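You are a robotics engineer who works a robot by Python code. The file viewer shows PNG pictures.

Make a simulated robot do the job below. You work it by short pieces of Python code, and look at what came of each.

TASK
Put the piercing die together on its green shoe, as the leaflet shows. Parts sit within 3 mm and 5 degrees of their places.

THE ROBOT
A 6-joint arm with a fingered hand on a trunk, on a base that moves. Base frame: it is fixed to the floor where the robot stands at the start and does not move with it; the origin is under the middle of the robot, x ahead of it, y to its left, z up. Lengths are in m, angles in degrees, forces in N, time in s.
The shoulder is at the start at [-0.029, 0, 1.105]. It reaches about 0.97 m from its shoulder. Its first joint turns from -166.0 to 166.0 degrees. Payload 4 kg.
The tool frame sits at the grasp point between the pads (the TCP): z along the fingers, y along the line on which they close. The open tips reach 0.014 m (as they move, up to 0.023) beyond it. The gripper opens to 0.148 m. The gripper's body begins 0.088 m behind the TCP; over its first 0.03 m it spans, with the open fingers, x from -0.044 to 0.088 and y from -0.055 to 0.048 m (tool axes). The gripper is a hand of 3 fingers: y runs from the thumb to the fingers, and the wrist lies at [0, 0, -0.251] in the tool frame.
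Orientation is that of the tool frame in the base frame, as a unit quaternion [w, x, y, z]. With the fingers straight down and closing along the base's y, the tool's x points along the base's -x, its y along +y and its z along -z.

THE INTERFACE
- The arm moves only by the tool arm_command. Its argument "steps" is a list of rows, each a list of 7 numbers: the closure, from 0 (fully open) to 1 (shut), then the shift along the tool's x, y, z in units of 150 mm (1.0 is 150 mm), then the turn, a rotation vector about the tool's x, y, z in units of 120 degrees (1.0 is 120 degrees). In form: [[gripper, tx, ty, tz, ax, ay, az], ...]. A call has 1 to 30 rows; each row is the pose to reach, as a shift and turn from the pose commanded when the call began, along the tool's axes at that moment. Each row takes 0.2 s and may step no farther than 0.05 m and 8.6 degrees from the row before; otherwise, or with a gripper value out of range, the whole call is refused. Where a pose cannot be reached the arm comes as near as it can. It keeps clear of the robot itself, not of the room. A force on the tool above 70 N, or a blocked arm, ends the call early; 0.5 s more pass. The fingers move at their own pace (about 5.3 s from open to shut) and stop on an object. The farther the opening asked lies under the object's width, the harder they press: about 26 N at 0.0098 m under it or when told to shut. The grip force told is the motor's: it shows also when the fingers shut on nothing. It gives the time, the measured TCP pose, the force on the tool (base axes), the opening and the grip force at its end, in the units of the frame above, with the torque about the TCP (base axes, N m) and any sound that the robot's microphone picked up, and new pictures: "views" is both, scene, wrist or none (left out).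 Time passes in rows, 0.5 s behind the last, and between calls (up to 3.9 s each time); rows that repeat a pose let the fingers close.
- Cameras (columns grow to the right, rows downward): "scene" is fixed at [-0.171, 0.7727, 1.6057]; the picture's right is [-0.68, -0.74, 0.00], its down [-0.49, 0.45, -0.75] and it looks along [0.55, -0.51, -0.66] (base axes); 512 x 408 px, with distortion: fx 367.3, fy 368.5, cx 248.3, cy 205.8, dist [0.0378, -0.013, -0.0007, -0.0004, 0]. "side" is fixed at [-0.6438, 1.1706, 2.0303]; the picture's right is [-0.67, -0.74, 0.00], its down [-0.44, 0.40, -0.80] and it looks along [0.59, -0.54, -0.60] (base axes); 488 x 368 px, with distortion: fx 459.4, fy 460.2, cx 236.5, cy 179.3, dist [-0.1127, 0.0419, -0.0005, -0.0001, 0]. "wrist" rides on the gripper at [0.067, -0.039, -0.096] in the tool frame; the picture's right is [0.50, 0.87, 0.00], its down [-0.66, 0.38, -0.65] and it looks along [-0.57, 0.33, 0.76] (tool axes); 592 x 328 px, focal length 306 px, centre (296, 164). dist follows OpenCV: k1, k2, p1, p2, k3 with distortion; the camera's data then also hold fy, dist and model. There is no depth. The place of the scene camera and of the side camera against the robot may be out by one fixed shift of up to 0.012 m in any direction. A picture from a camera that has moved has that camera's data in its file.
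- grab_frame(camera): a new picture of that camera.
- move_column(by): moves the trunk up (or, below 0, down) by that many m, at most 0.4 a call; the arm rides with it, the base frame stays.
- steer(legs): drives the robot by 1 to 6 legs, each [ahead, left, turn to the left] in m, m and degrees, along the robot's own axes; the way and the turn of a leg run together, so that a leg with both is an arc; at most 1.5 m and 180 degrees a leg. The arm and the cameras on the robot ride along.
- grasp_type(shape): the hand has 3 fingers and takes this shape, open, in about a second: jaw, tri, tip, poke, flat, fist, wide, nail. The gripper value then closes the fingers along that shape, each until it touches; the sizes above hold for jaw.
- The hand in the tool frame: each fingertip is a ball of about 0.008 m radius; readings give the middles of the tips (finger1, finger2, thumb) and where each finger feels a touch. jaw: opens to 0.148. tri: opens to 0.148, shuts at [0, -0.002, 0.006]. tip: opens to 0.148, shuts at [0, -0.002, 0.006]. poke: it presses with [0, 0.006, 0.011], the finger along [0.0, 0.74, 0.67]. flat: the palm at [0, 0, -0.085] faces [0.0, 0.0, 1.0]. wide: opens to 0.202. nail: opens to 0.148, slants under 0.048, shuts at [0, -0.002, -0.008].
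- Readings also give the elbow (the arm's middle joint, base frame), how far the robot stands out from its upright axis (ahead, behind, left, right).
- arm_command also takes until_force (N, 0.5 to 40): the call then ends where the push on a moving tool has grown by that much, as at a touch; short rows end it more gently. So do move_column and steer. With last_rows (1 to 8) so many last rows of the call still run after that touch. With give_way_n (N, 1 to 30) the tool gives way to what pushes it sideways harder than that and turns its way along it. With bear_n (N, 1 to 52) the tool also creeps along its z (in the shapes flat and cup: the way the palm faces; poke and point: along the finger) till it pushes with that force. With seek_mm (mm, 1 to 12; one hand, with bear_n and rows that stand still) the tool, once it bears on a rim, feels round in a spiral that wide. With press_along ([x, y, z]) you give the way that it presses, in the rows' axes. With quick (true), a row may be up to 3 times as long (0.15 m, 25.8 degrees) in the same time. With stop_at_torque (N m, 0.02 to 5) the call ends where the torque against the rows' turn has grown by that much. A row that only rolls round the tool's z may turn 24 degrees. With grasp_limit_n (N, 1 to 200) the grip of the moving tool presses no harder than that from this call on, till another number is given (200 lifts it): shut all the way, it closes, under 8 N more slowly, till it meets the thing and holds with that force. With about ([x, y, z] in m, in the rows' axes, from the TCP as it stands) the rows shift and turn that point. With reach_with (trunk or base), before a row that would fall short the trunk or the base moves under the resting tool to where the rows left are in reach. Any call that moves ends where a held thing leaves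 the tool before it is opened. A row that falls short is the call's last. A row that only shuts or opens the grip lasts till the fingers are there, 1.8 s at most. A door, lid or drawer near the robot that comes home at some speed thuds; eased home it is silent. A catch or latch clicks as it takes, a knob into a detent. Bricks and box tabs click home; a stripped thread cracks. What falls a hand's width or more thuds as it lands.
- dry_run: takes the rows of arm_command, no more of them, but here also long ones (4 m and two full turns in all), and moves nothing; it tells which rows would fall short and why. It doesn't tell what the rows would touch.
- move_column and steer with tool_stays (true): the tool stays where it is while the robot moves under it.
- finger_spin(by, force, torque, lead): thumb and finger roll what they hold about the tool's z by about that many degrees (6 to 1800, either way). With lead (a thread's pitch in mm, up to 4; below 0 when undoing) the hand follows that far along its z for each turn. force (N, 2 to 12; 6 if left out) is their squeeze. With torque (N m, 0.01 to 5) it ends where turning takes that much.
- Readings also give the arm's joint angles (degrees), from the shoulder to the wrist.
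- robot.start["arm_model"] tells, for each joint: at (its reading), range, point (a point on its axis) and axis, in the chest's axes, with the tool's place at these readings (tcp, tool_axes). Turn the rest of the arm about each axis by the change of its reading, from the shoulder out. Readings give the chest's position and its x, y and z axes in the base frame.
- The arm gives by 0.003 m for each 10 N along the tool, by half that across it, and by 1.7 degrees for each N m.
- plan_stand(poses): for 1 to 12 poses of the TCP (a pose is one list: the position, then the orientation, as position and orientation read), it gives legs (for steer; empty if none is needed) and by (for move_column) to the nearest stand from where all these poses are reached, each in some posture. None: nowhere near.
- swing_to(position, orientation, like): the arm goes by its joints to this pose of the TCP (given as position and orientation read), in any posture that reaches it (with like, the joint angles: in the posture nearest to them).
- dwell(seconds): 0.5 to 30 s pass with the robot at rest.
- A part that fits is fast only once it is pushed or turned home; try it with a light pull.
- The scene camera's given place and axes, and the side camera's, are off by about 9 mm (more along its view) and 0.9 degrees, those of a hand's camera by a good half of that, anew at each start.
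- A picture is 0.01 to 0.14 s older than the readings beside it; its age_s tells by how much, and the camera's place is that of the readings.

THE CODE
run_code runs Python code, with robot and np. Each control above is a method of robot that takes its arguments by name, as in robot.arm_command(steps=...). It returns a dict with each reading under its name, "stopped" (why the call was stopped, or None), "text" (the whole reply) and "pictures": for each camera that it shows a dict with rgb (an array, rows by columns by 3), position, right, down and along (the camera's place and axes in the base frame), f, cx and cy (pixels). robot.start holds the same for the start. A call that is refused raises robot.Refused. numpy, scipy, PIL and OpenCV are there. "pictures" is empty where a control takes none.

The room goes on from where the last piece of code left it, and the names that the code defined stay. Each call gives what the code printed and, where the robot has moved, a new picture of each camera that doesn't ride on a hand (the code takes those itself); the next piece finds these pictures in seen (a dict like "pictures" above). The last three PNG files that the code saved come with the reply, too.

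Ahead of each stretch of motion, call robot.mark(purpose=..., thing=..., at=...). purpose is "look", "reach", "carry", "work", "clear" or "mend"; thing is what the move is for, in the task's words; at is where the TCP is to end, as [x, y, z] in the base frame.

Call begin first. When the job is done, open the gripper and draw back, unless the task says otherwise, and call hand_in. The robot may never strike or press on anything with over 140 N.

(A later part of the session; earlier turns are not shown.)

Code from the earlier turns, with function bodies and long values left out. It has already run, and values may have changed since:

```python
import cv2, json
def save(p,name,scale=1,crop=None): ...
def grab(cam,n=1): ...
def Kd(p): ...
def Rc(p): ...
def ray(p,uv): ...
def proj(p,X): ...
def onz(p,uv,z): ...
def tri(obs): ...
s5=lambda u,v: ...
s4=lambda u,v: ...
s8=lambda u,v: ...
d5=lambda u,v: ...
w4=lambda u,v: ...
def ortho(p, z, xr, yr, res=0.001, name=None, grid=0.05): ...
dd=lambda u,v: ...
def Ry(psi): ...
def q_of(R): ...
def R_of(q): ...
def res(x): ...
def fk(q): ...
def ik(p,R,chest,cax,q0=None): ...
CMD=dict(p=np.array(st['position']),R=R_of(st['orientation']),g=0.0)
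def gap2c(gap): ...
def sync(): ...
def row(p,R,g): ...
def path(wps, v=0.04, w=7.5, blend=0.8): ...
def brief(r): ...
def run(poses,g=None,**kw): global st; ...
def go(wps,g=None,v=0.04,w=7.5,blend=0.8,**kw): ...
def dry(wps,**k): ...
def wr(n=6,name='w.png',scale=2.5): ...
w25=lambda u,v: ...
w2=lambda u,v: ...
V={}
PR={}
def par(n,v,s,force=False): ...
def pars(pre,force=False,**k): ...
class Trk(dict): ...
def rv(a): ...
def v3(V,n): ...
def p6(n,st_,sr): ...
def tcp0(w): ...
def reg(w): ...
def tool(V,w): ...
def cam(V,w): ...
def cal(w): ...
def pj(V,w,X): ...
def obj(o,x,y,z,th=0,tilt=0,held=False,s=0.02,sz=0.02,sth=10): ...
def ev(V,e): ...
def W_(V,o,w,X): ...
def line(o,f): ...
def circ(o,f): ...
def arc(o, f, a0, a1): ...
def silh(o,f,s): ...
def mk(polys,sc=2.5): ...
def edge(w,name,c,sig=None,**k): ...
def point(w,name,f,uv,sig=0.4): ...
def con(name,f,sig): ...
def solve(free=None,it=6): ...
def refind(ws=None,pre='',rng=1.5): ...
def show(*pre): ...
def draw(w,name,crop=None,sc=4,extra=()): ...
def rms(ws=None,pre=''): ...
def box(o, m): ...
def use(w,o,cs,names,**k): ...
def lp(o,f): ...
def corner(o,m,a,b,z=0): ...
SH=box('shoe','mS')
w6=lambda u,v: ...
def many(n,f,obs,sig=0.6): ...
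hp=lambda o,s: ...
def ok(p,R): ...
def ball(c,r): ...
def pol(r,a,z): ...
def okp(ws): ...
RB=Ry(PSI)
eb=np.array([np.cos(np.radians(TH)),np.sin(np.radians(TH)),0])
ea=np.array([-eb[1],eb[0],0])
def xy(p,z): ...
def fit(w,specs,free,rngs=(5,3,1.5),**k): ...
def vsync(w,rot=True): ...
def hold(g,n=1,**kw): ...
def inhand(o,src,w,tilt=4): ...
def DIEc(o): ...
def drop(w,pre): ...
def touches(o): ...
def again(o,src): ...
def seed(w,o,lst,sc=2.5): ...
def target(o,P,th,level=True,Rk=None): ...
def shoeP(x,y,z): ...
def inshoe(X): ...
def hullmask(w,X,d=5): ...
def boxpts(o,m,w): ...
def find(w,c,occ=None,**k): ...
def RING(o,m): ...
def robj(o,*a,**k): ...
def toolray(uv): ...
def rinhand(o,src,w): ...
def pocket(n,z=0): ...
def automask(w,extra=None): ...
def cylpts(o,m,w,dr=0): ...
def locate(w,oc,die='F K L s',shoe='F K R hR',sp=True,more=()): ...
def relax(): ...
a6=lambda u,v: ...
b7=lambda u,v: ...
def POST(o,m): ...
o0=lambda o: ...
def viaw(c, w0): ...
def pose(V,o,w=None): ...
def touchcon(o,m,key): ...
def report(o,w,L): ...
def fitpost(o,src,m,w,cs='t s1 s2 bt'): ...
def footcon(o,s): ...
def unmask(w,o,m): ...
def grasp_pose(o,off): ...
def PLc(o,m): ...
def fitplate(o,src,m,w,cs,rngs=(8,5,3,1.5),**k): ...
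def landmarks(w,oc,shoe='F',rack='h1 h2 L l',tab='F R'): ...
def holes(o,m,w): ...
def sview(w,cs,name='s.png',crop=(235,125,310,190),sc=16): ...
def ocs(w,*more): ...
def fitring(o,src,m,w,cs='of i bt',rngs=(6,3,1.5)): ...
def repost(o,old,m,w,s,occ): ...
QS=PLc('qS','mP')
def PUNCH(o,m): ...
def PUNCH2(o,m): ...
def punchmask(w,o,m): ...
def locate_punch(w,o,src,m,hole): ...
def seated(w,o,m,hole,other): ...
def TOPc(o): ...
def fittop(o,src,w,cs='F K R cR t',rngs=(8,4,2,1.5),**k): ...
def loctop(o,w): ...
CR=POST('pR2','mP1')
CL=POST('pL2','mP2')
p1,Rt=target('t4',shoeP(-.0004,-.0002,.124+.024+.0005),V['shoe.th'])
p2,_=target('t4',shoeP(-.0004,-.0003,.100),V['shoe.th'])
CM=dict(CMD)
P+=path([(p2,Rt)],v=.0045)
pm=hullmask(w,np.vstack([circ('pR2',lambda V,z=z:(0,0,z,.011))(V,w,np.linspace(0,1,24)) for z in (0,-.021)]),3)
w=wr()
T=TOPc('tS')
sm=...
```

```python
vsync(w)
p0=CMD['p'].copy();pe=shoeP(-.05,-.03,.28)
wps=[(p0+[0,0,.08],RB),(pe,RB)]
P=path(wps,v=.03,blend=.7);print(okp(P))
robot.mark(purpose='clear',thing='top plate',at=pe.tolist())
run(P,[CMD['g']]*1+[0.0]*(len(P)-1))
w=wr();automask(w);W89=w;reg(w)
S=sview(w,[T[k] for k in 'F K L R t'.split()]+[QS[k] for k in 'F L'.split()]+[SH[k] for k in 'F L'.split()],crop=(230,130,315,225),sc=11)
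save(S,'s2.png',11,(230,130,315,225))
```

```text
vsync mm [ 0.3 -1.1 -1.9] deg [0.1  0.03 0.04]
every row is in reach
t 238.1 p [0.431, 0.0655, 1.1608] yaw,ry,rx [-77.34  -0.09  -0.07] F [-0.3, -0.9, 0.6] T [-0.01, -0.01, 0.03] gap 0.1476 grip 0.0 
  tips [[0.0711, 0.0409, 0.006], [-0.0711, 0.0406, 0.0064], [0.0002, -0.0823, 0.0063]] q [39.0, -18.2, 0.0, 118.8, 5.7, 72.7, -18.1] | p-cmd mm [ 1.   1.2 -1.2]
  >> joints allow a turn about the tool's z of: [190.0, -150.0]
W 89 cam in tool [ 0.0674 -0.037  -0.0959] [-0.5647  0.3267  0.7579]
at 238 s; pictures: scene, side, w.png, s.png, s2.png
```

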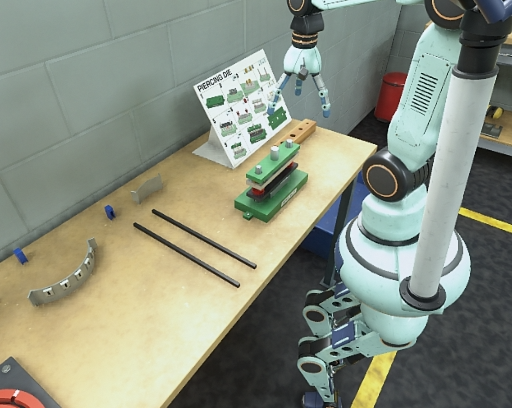

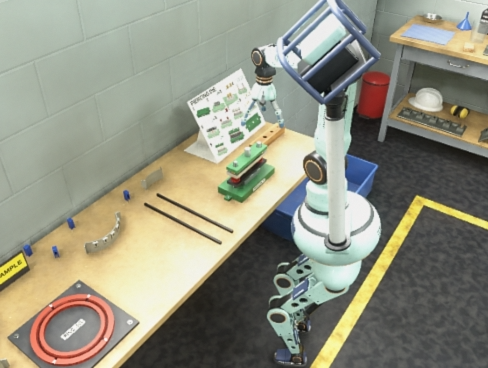

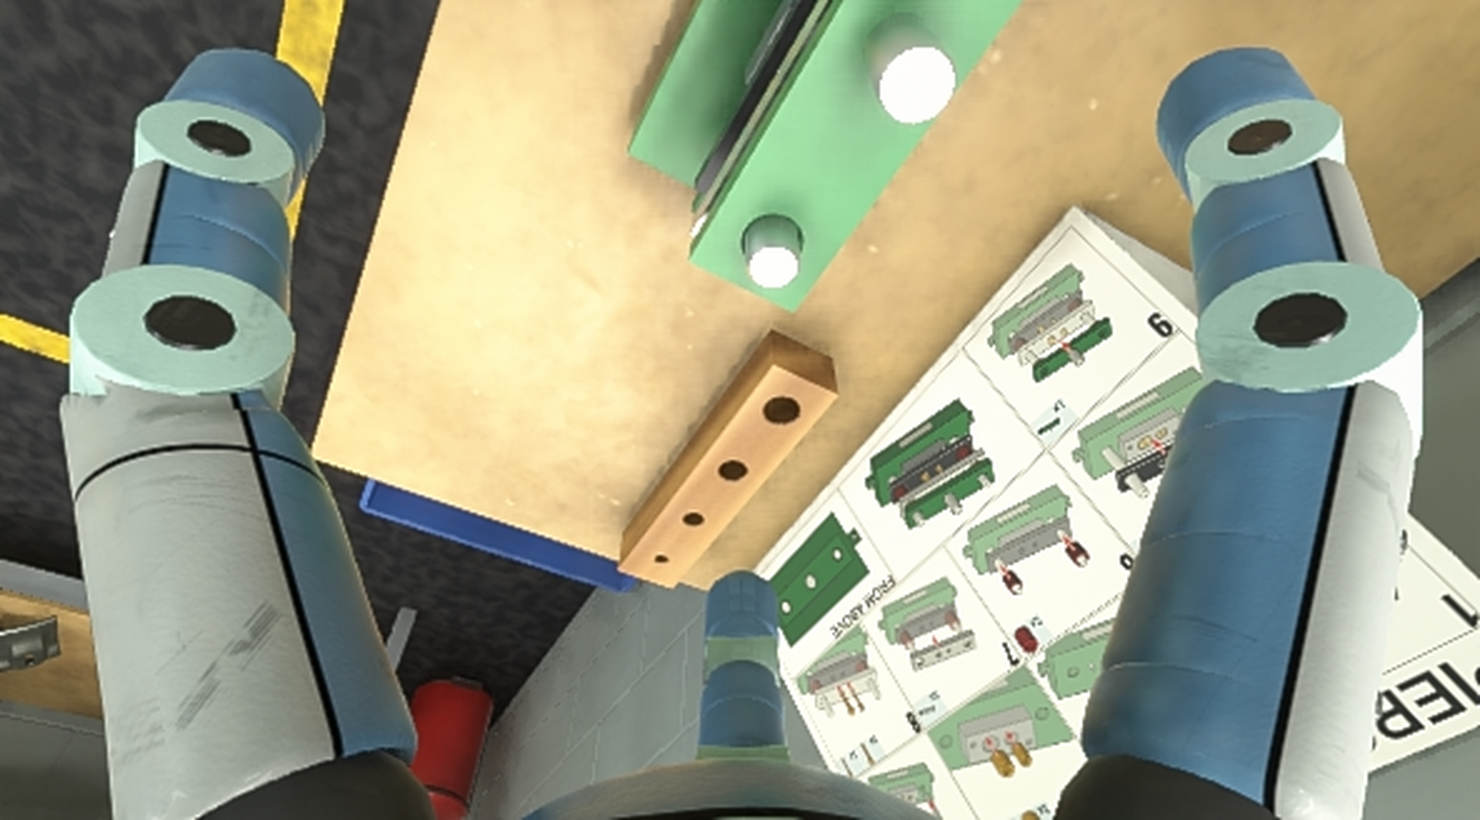

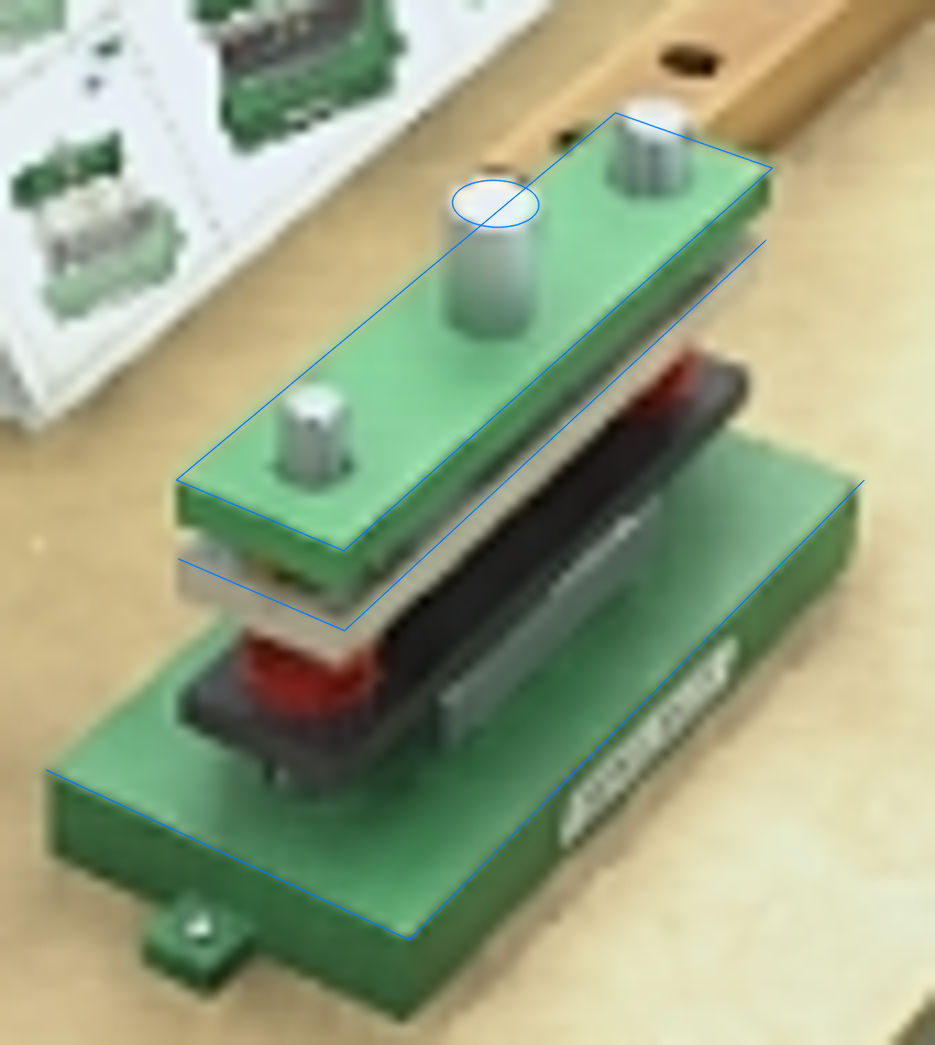

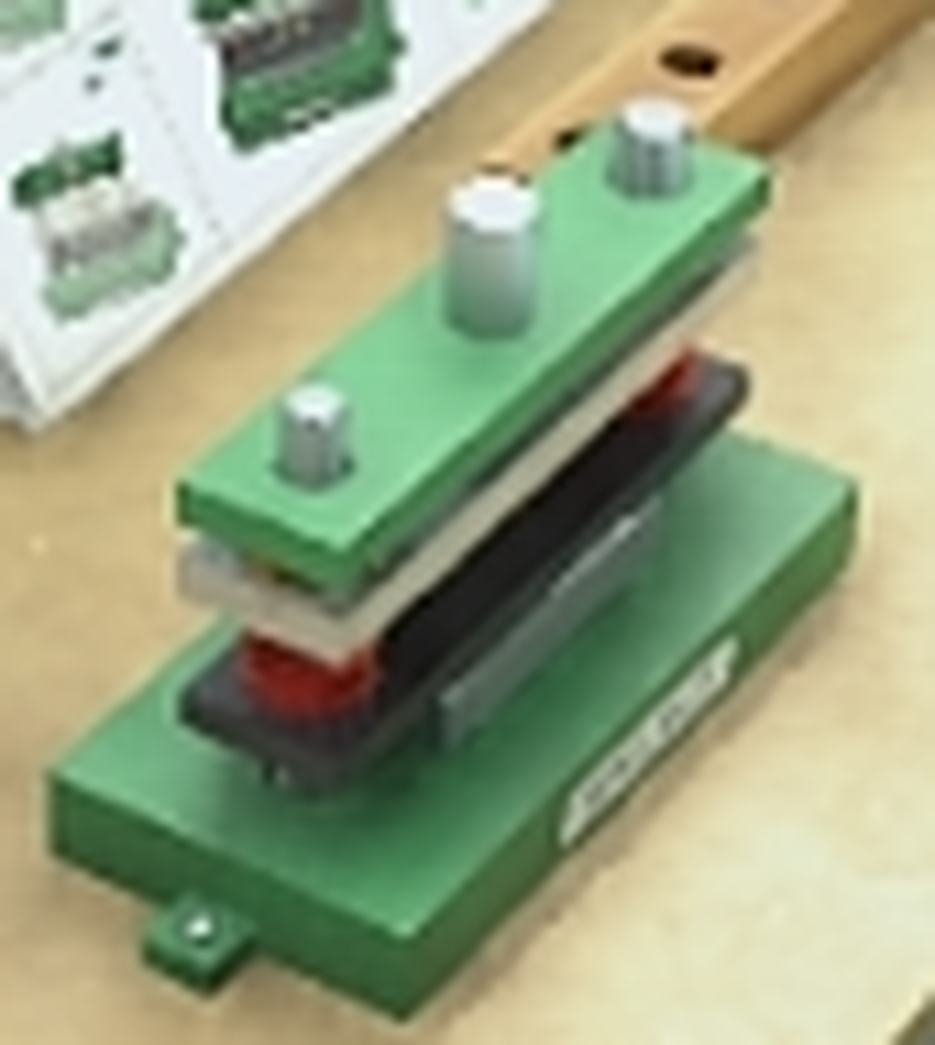

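```python
loctop('tS',w)
obj('tF',*v3(V,'tS.'),V['tS.th'],tilt=1,s=.002,sz=.002,sth=1);TF=TOPc('tF');TF['cn']=arc('tF',lambda V:(0,-V['mS.p'],0,V['mT.cR']),-90,90)
for r in (3,1.5):
    use(w,'tF',TF,'F K R t cn',rng=r,thr=3);solve(['tF.'])
show('tF');print(inshoe(v3(V,'tF.')))
a=robot.start['pictures']['scene']['rgb'];b=S['rgb'];save(np.hstack([a,b]),'c.png',1.8)
a=robot.start['pictures']['side']['rgb'] if 'side' in robot.start['pictures'] else None
if a is not None: save(np.hstack([a,grab('side',4)['rgb']]),'d.png',1.8)
```

```text
W89 tx 0.55(0.31) rx -0.01(0.05) ty 0.39(0.27) ry 0.01(0.05) tz -1.52(0.38) rz 0.12(0.04)
W89 shoe:F -0.01/0.30; W89 shoe:R -0.13/0.27; W89 rack:h1 -0.13/0.35; W89 rack:h2 -0.18/0.40; W89 rack:L 0.24/0.23; W89 rack:l 0.00/0.05; W89 tab:F 0.23/0.29; W89 tab:R 0.33/0.33
bush bottoms R [[ -0.21 -84.37  80.29]] L [[-0.59 85.32 80.13]] roll 0.15
tF x 471.07(0.32) y 104.92(0.18) z 986.49(0.76) th 12.95(0.13) rx 0.02(0.20) ry -0.03(0.21)
[ -1.06   0.69 104.44]
at 238 s; pictures: c.png, d.png
```

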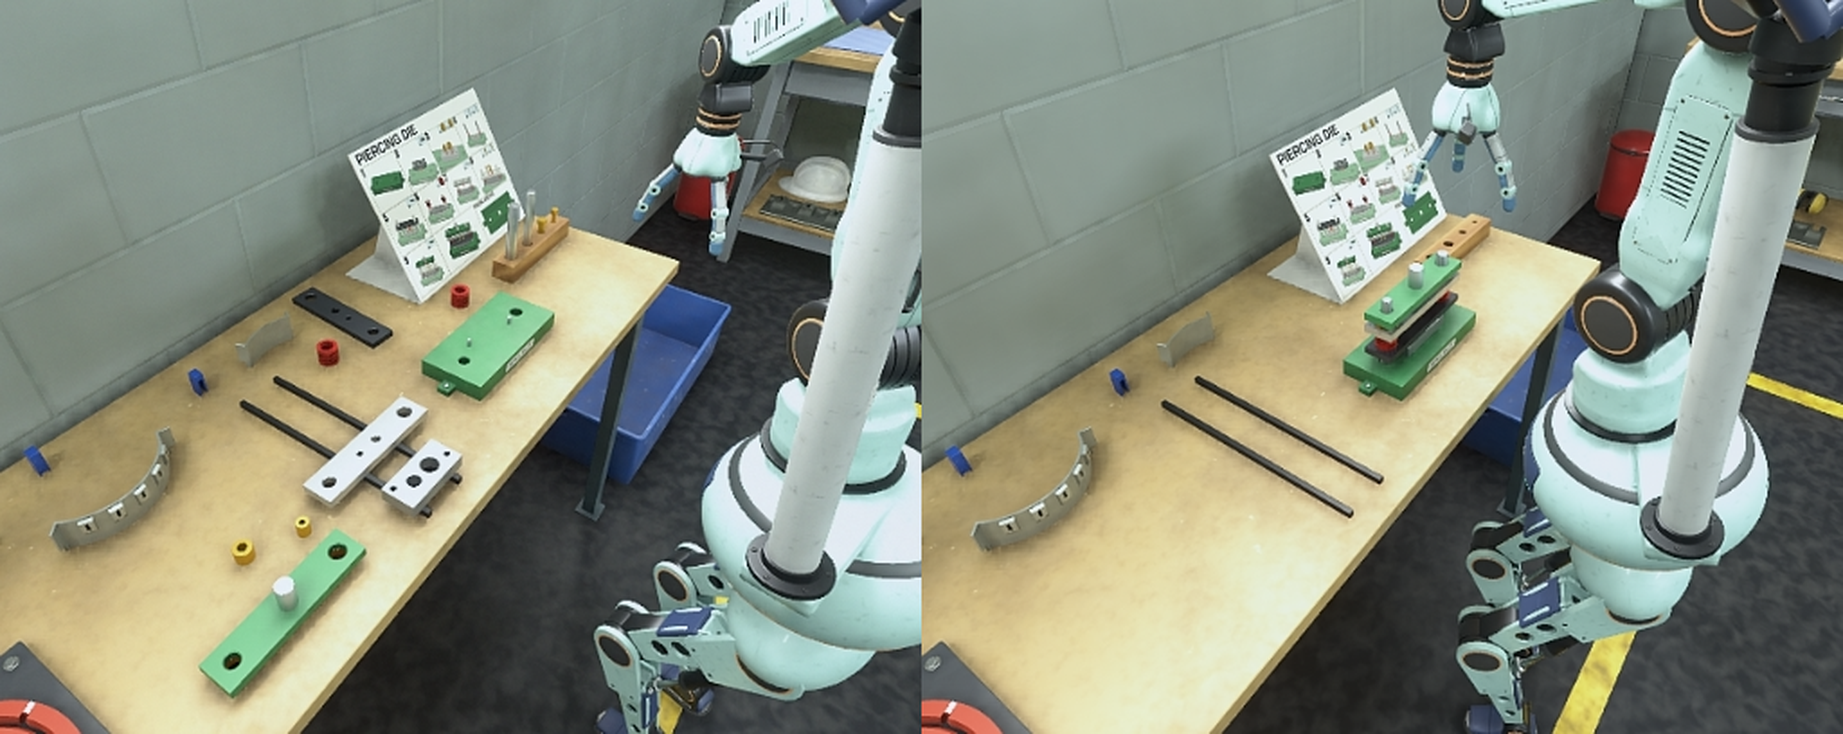

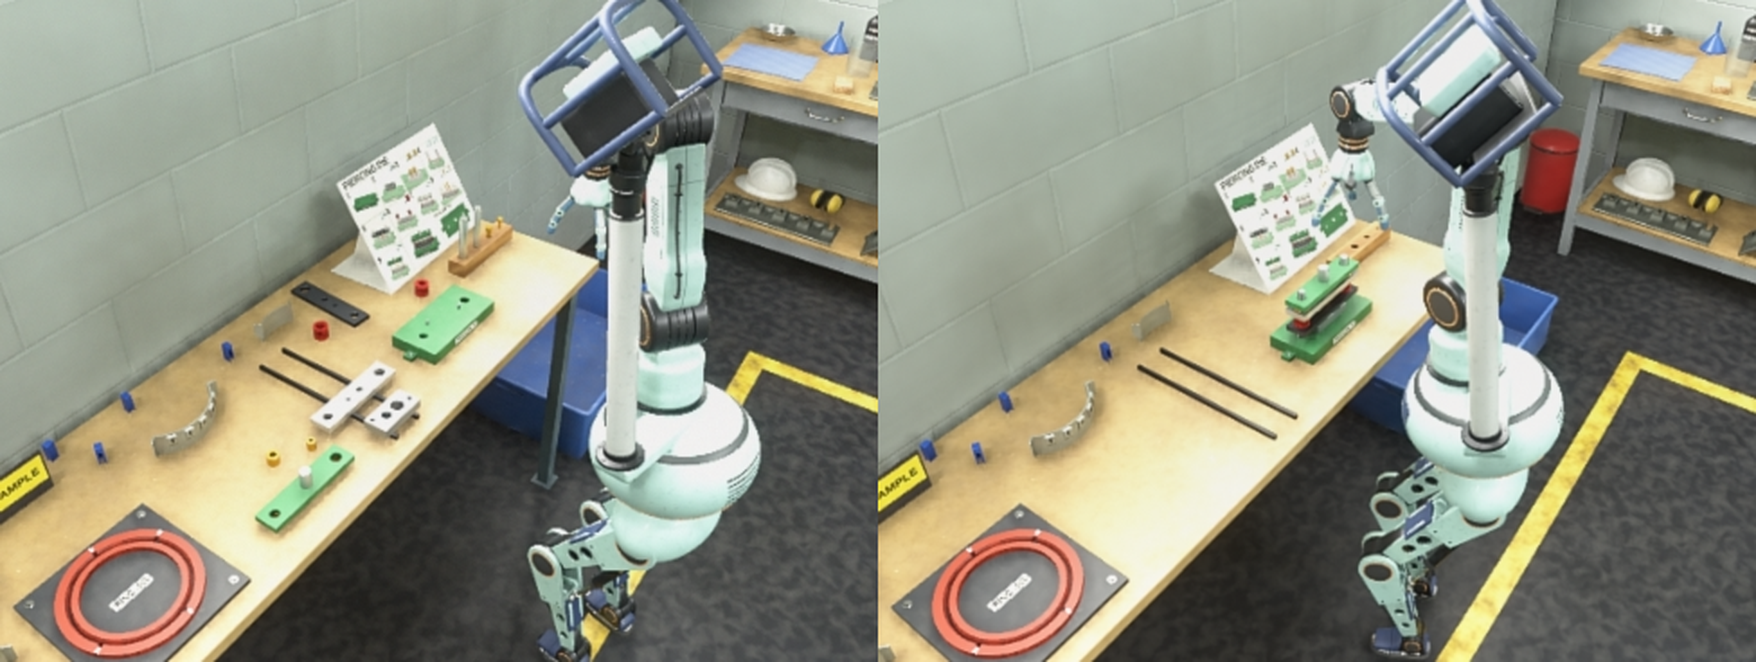

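Request:
hand_in()

```text
Handed in.
```

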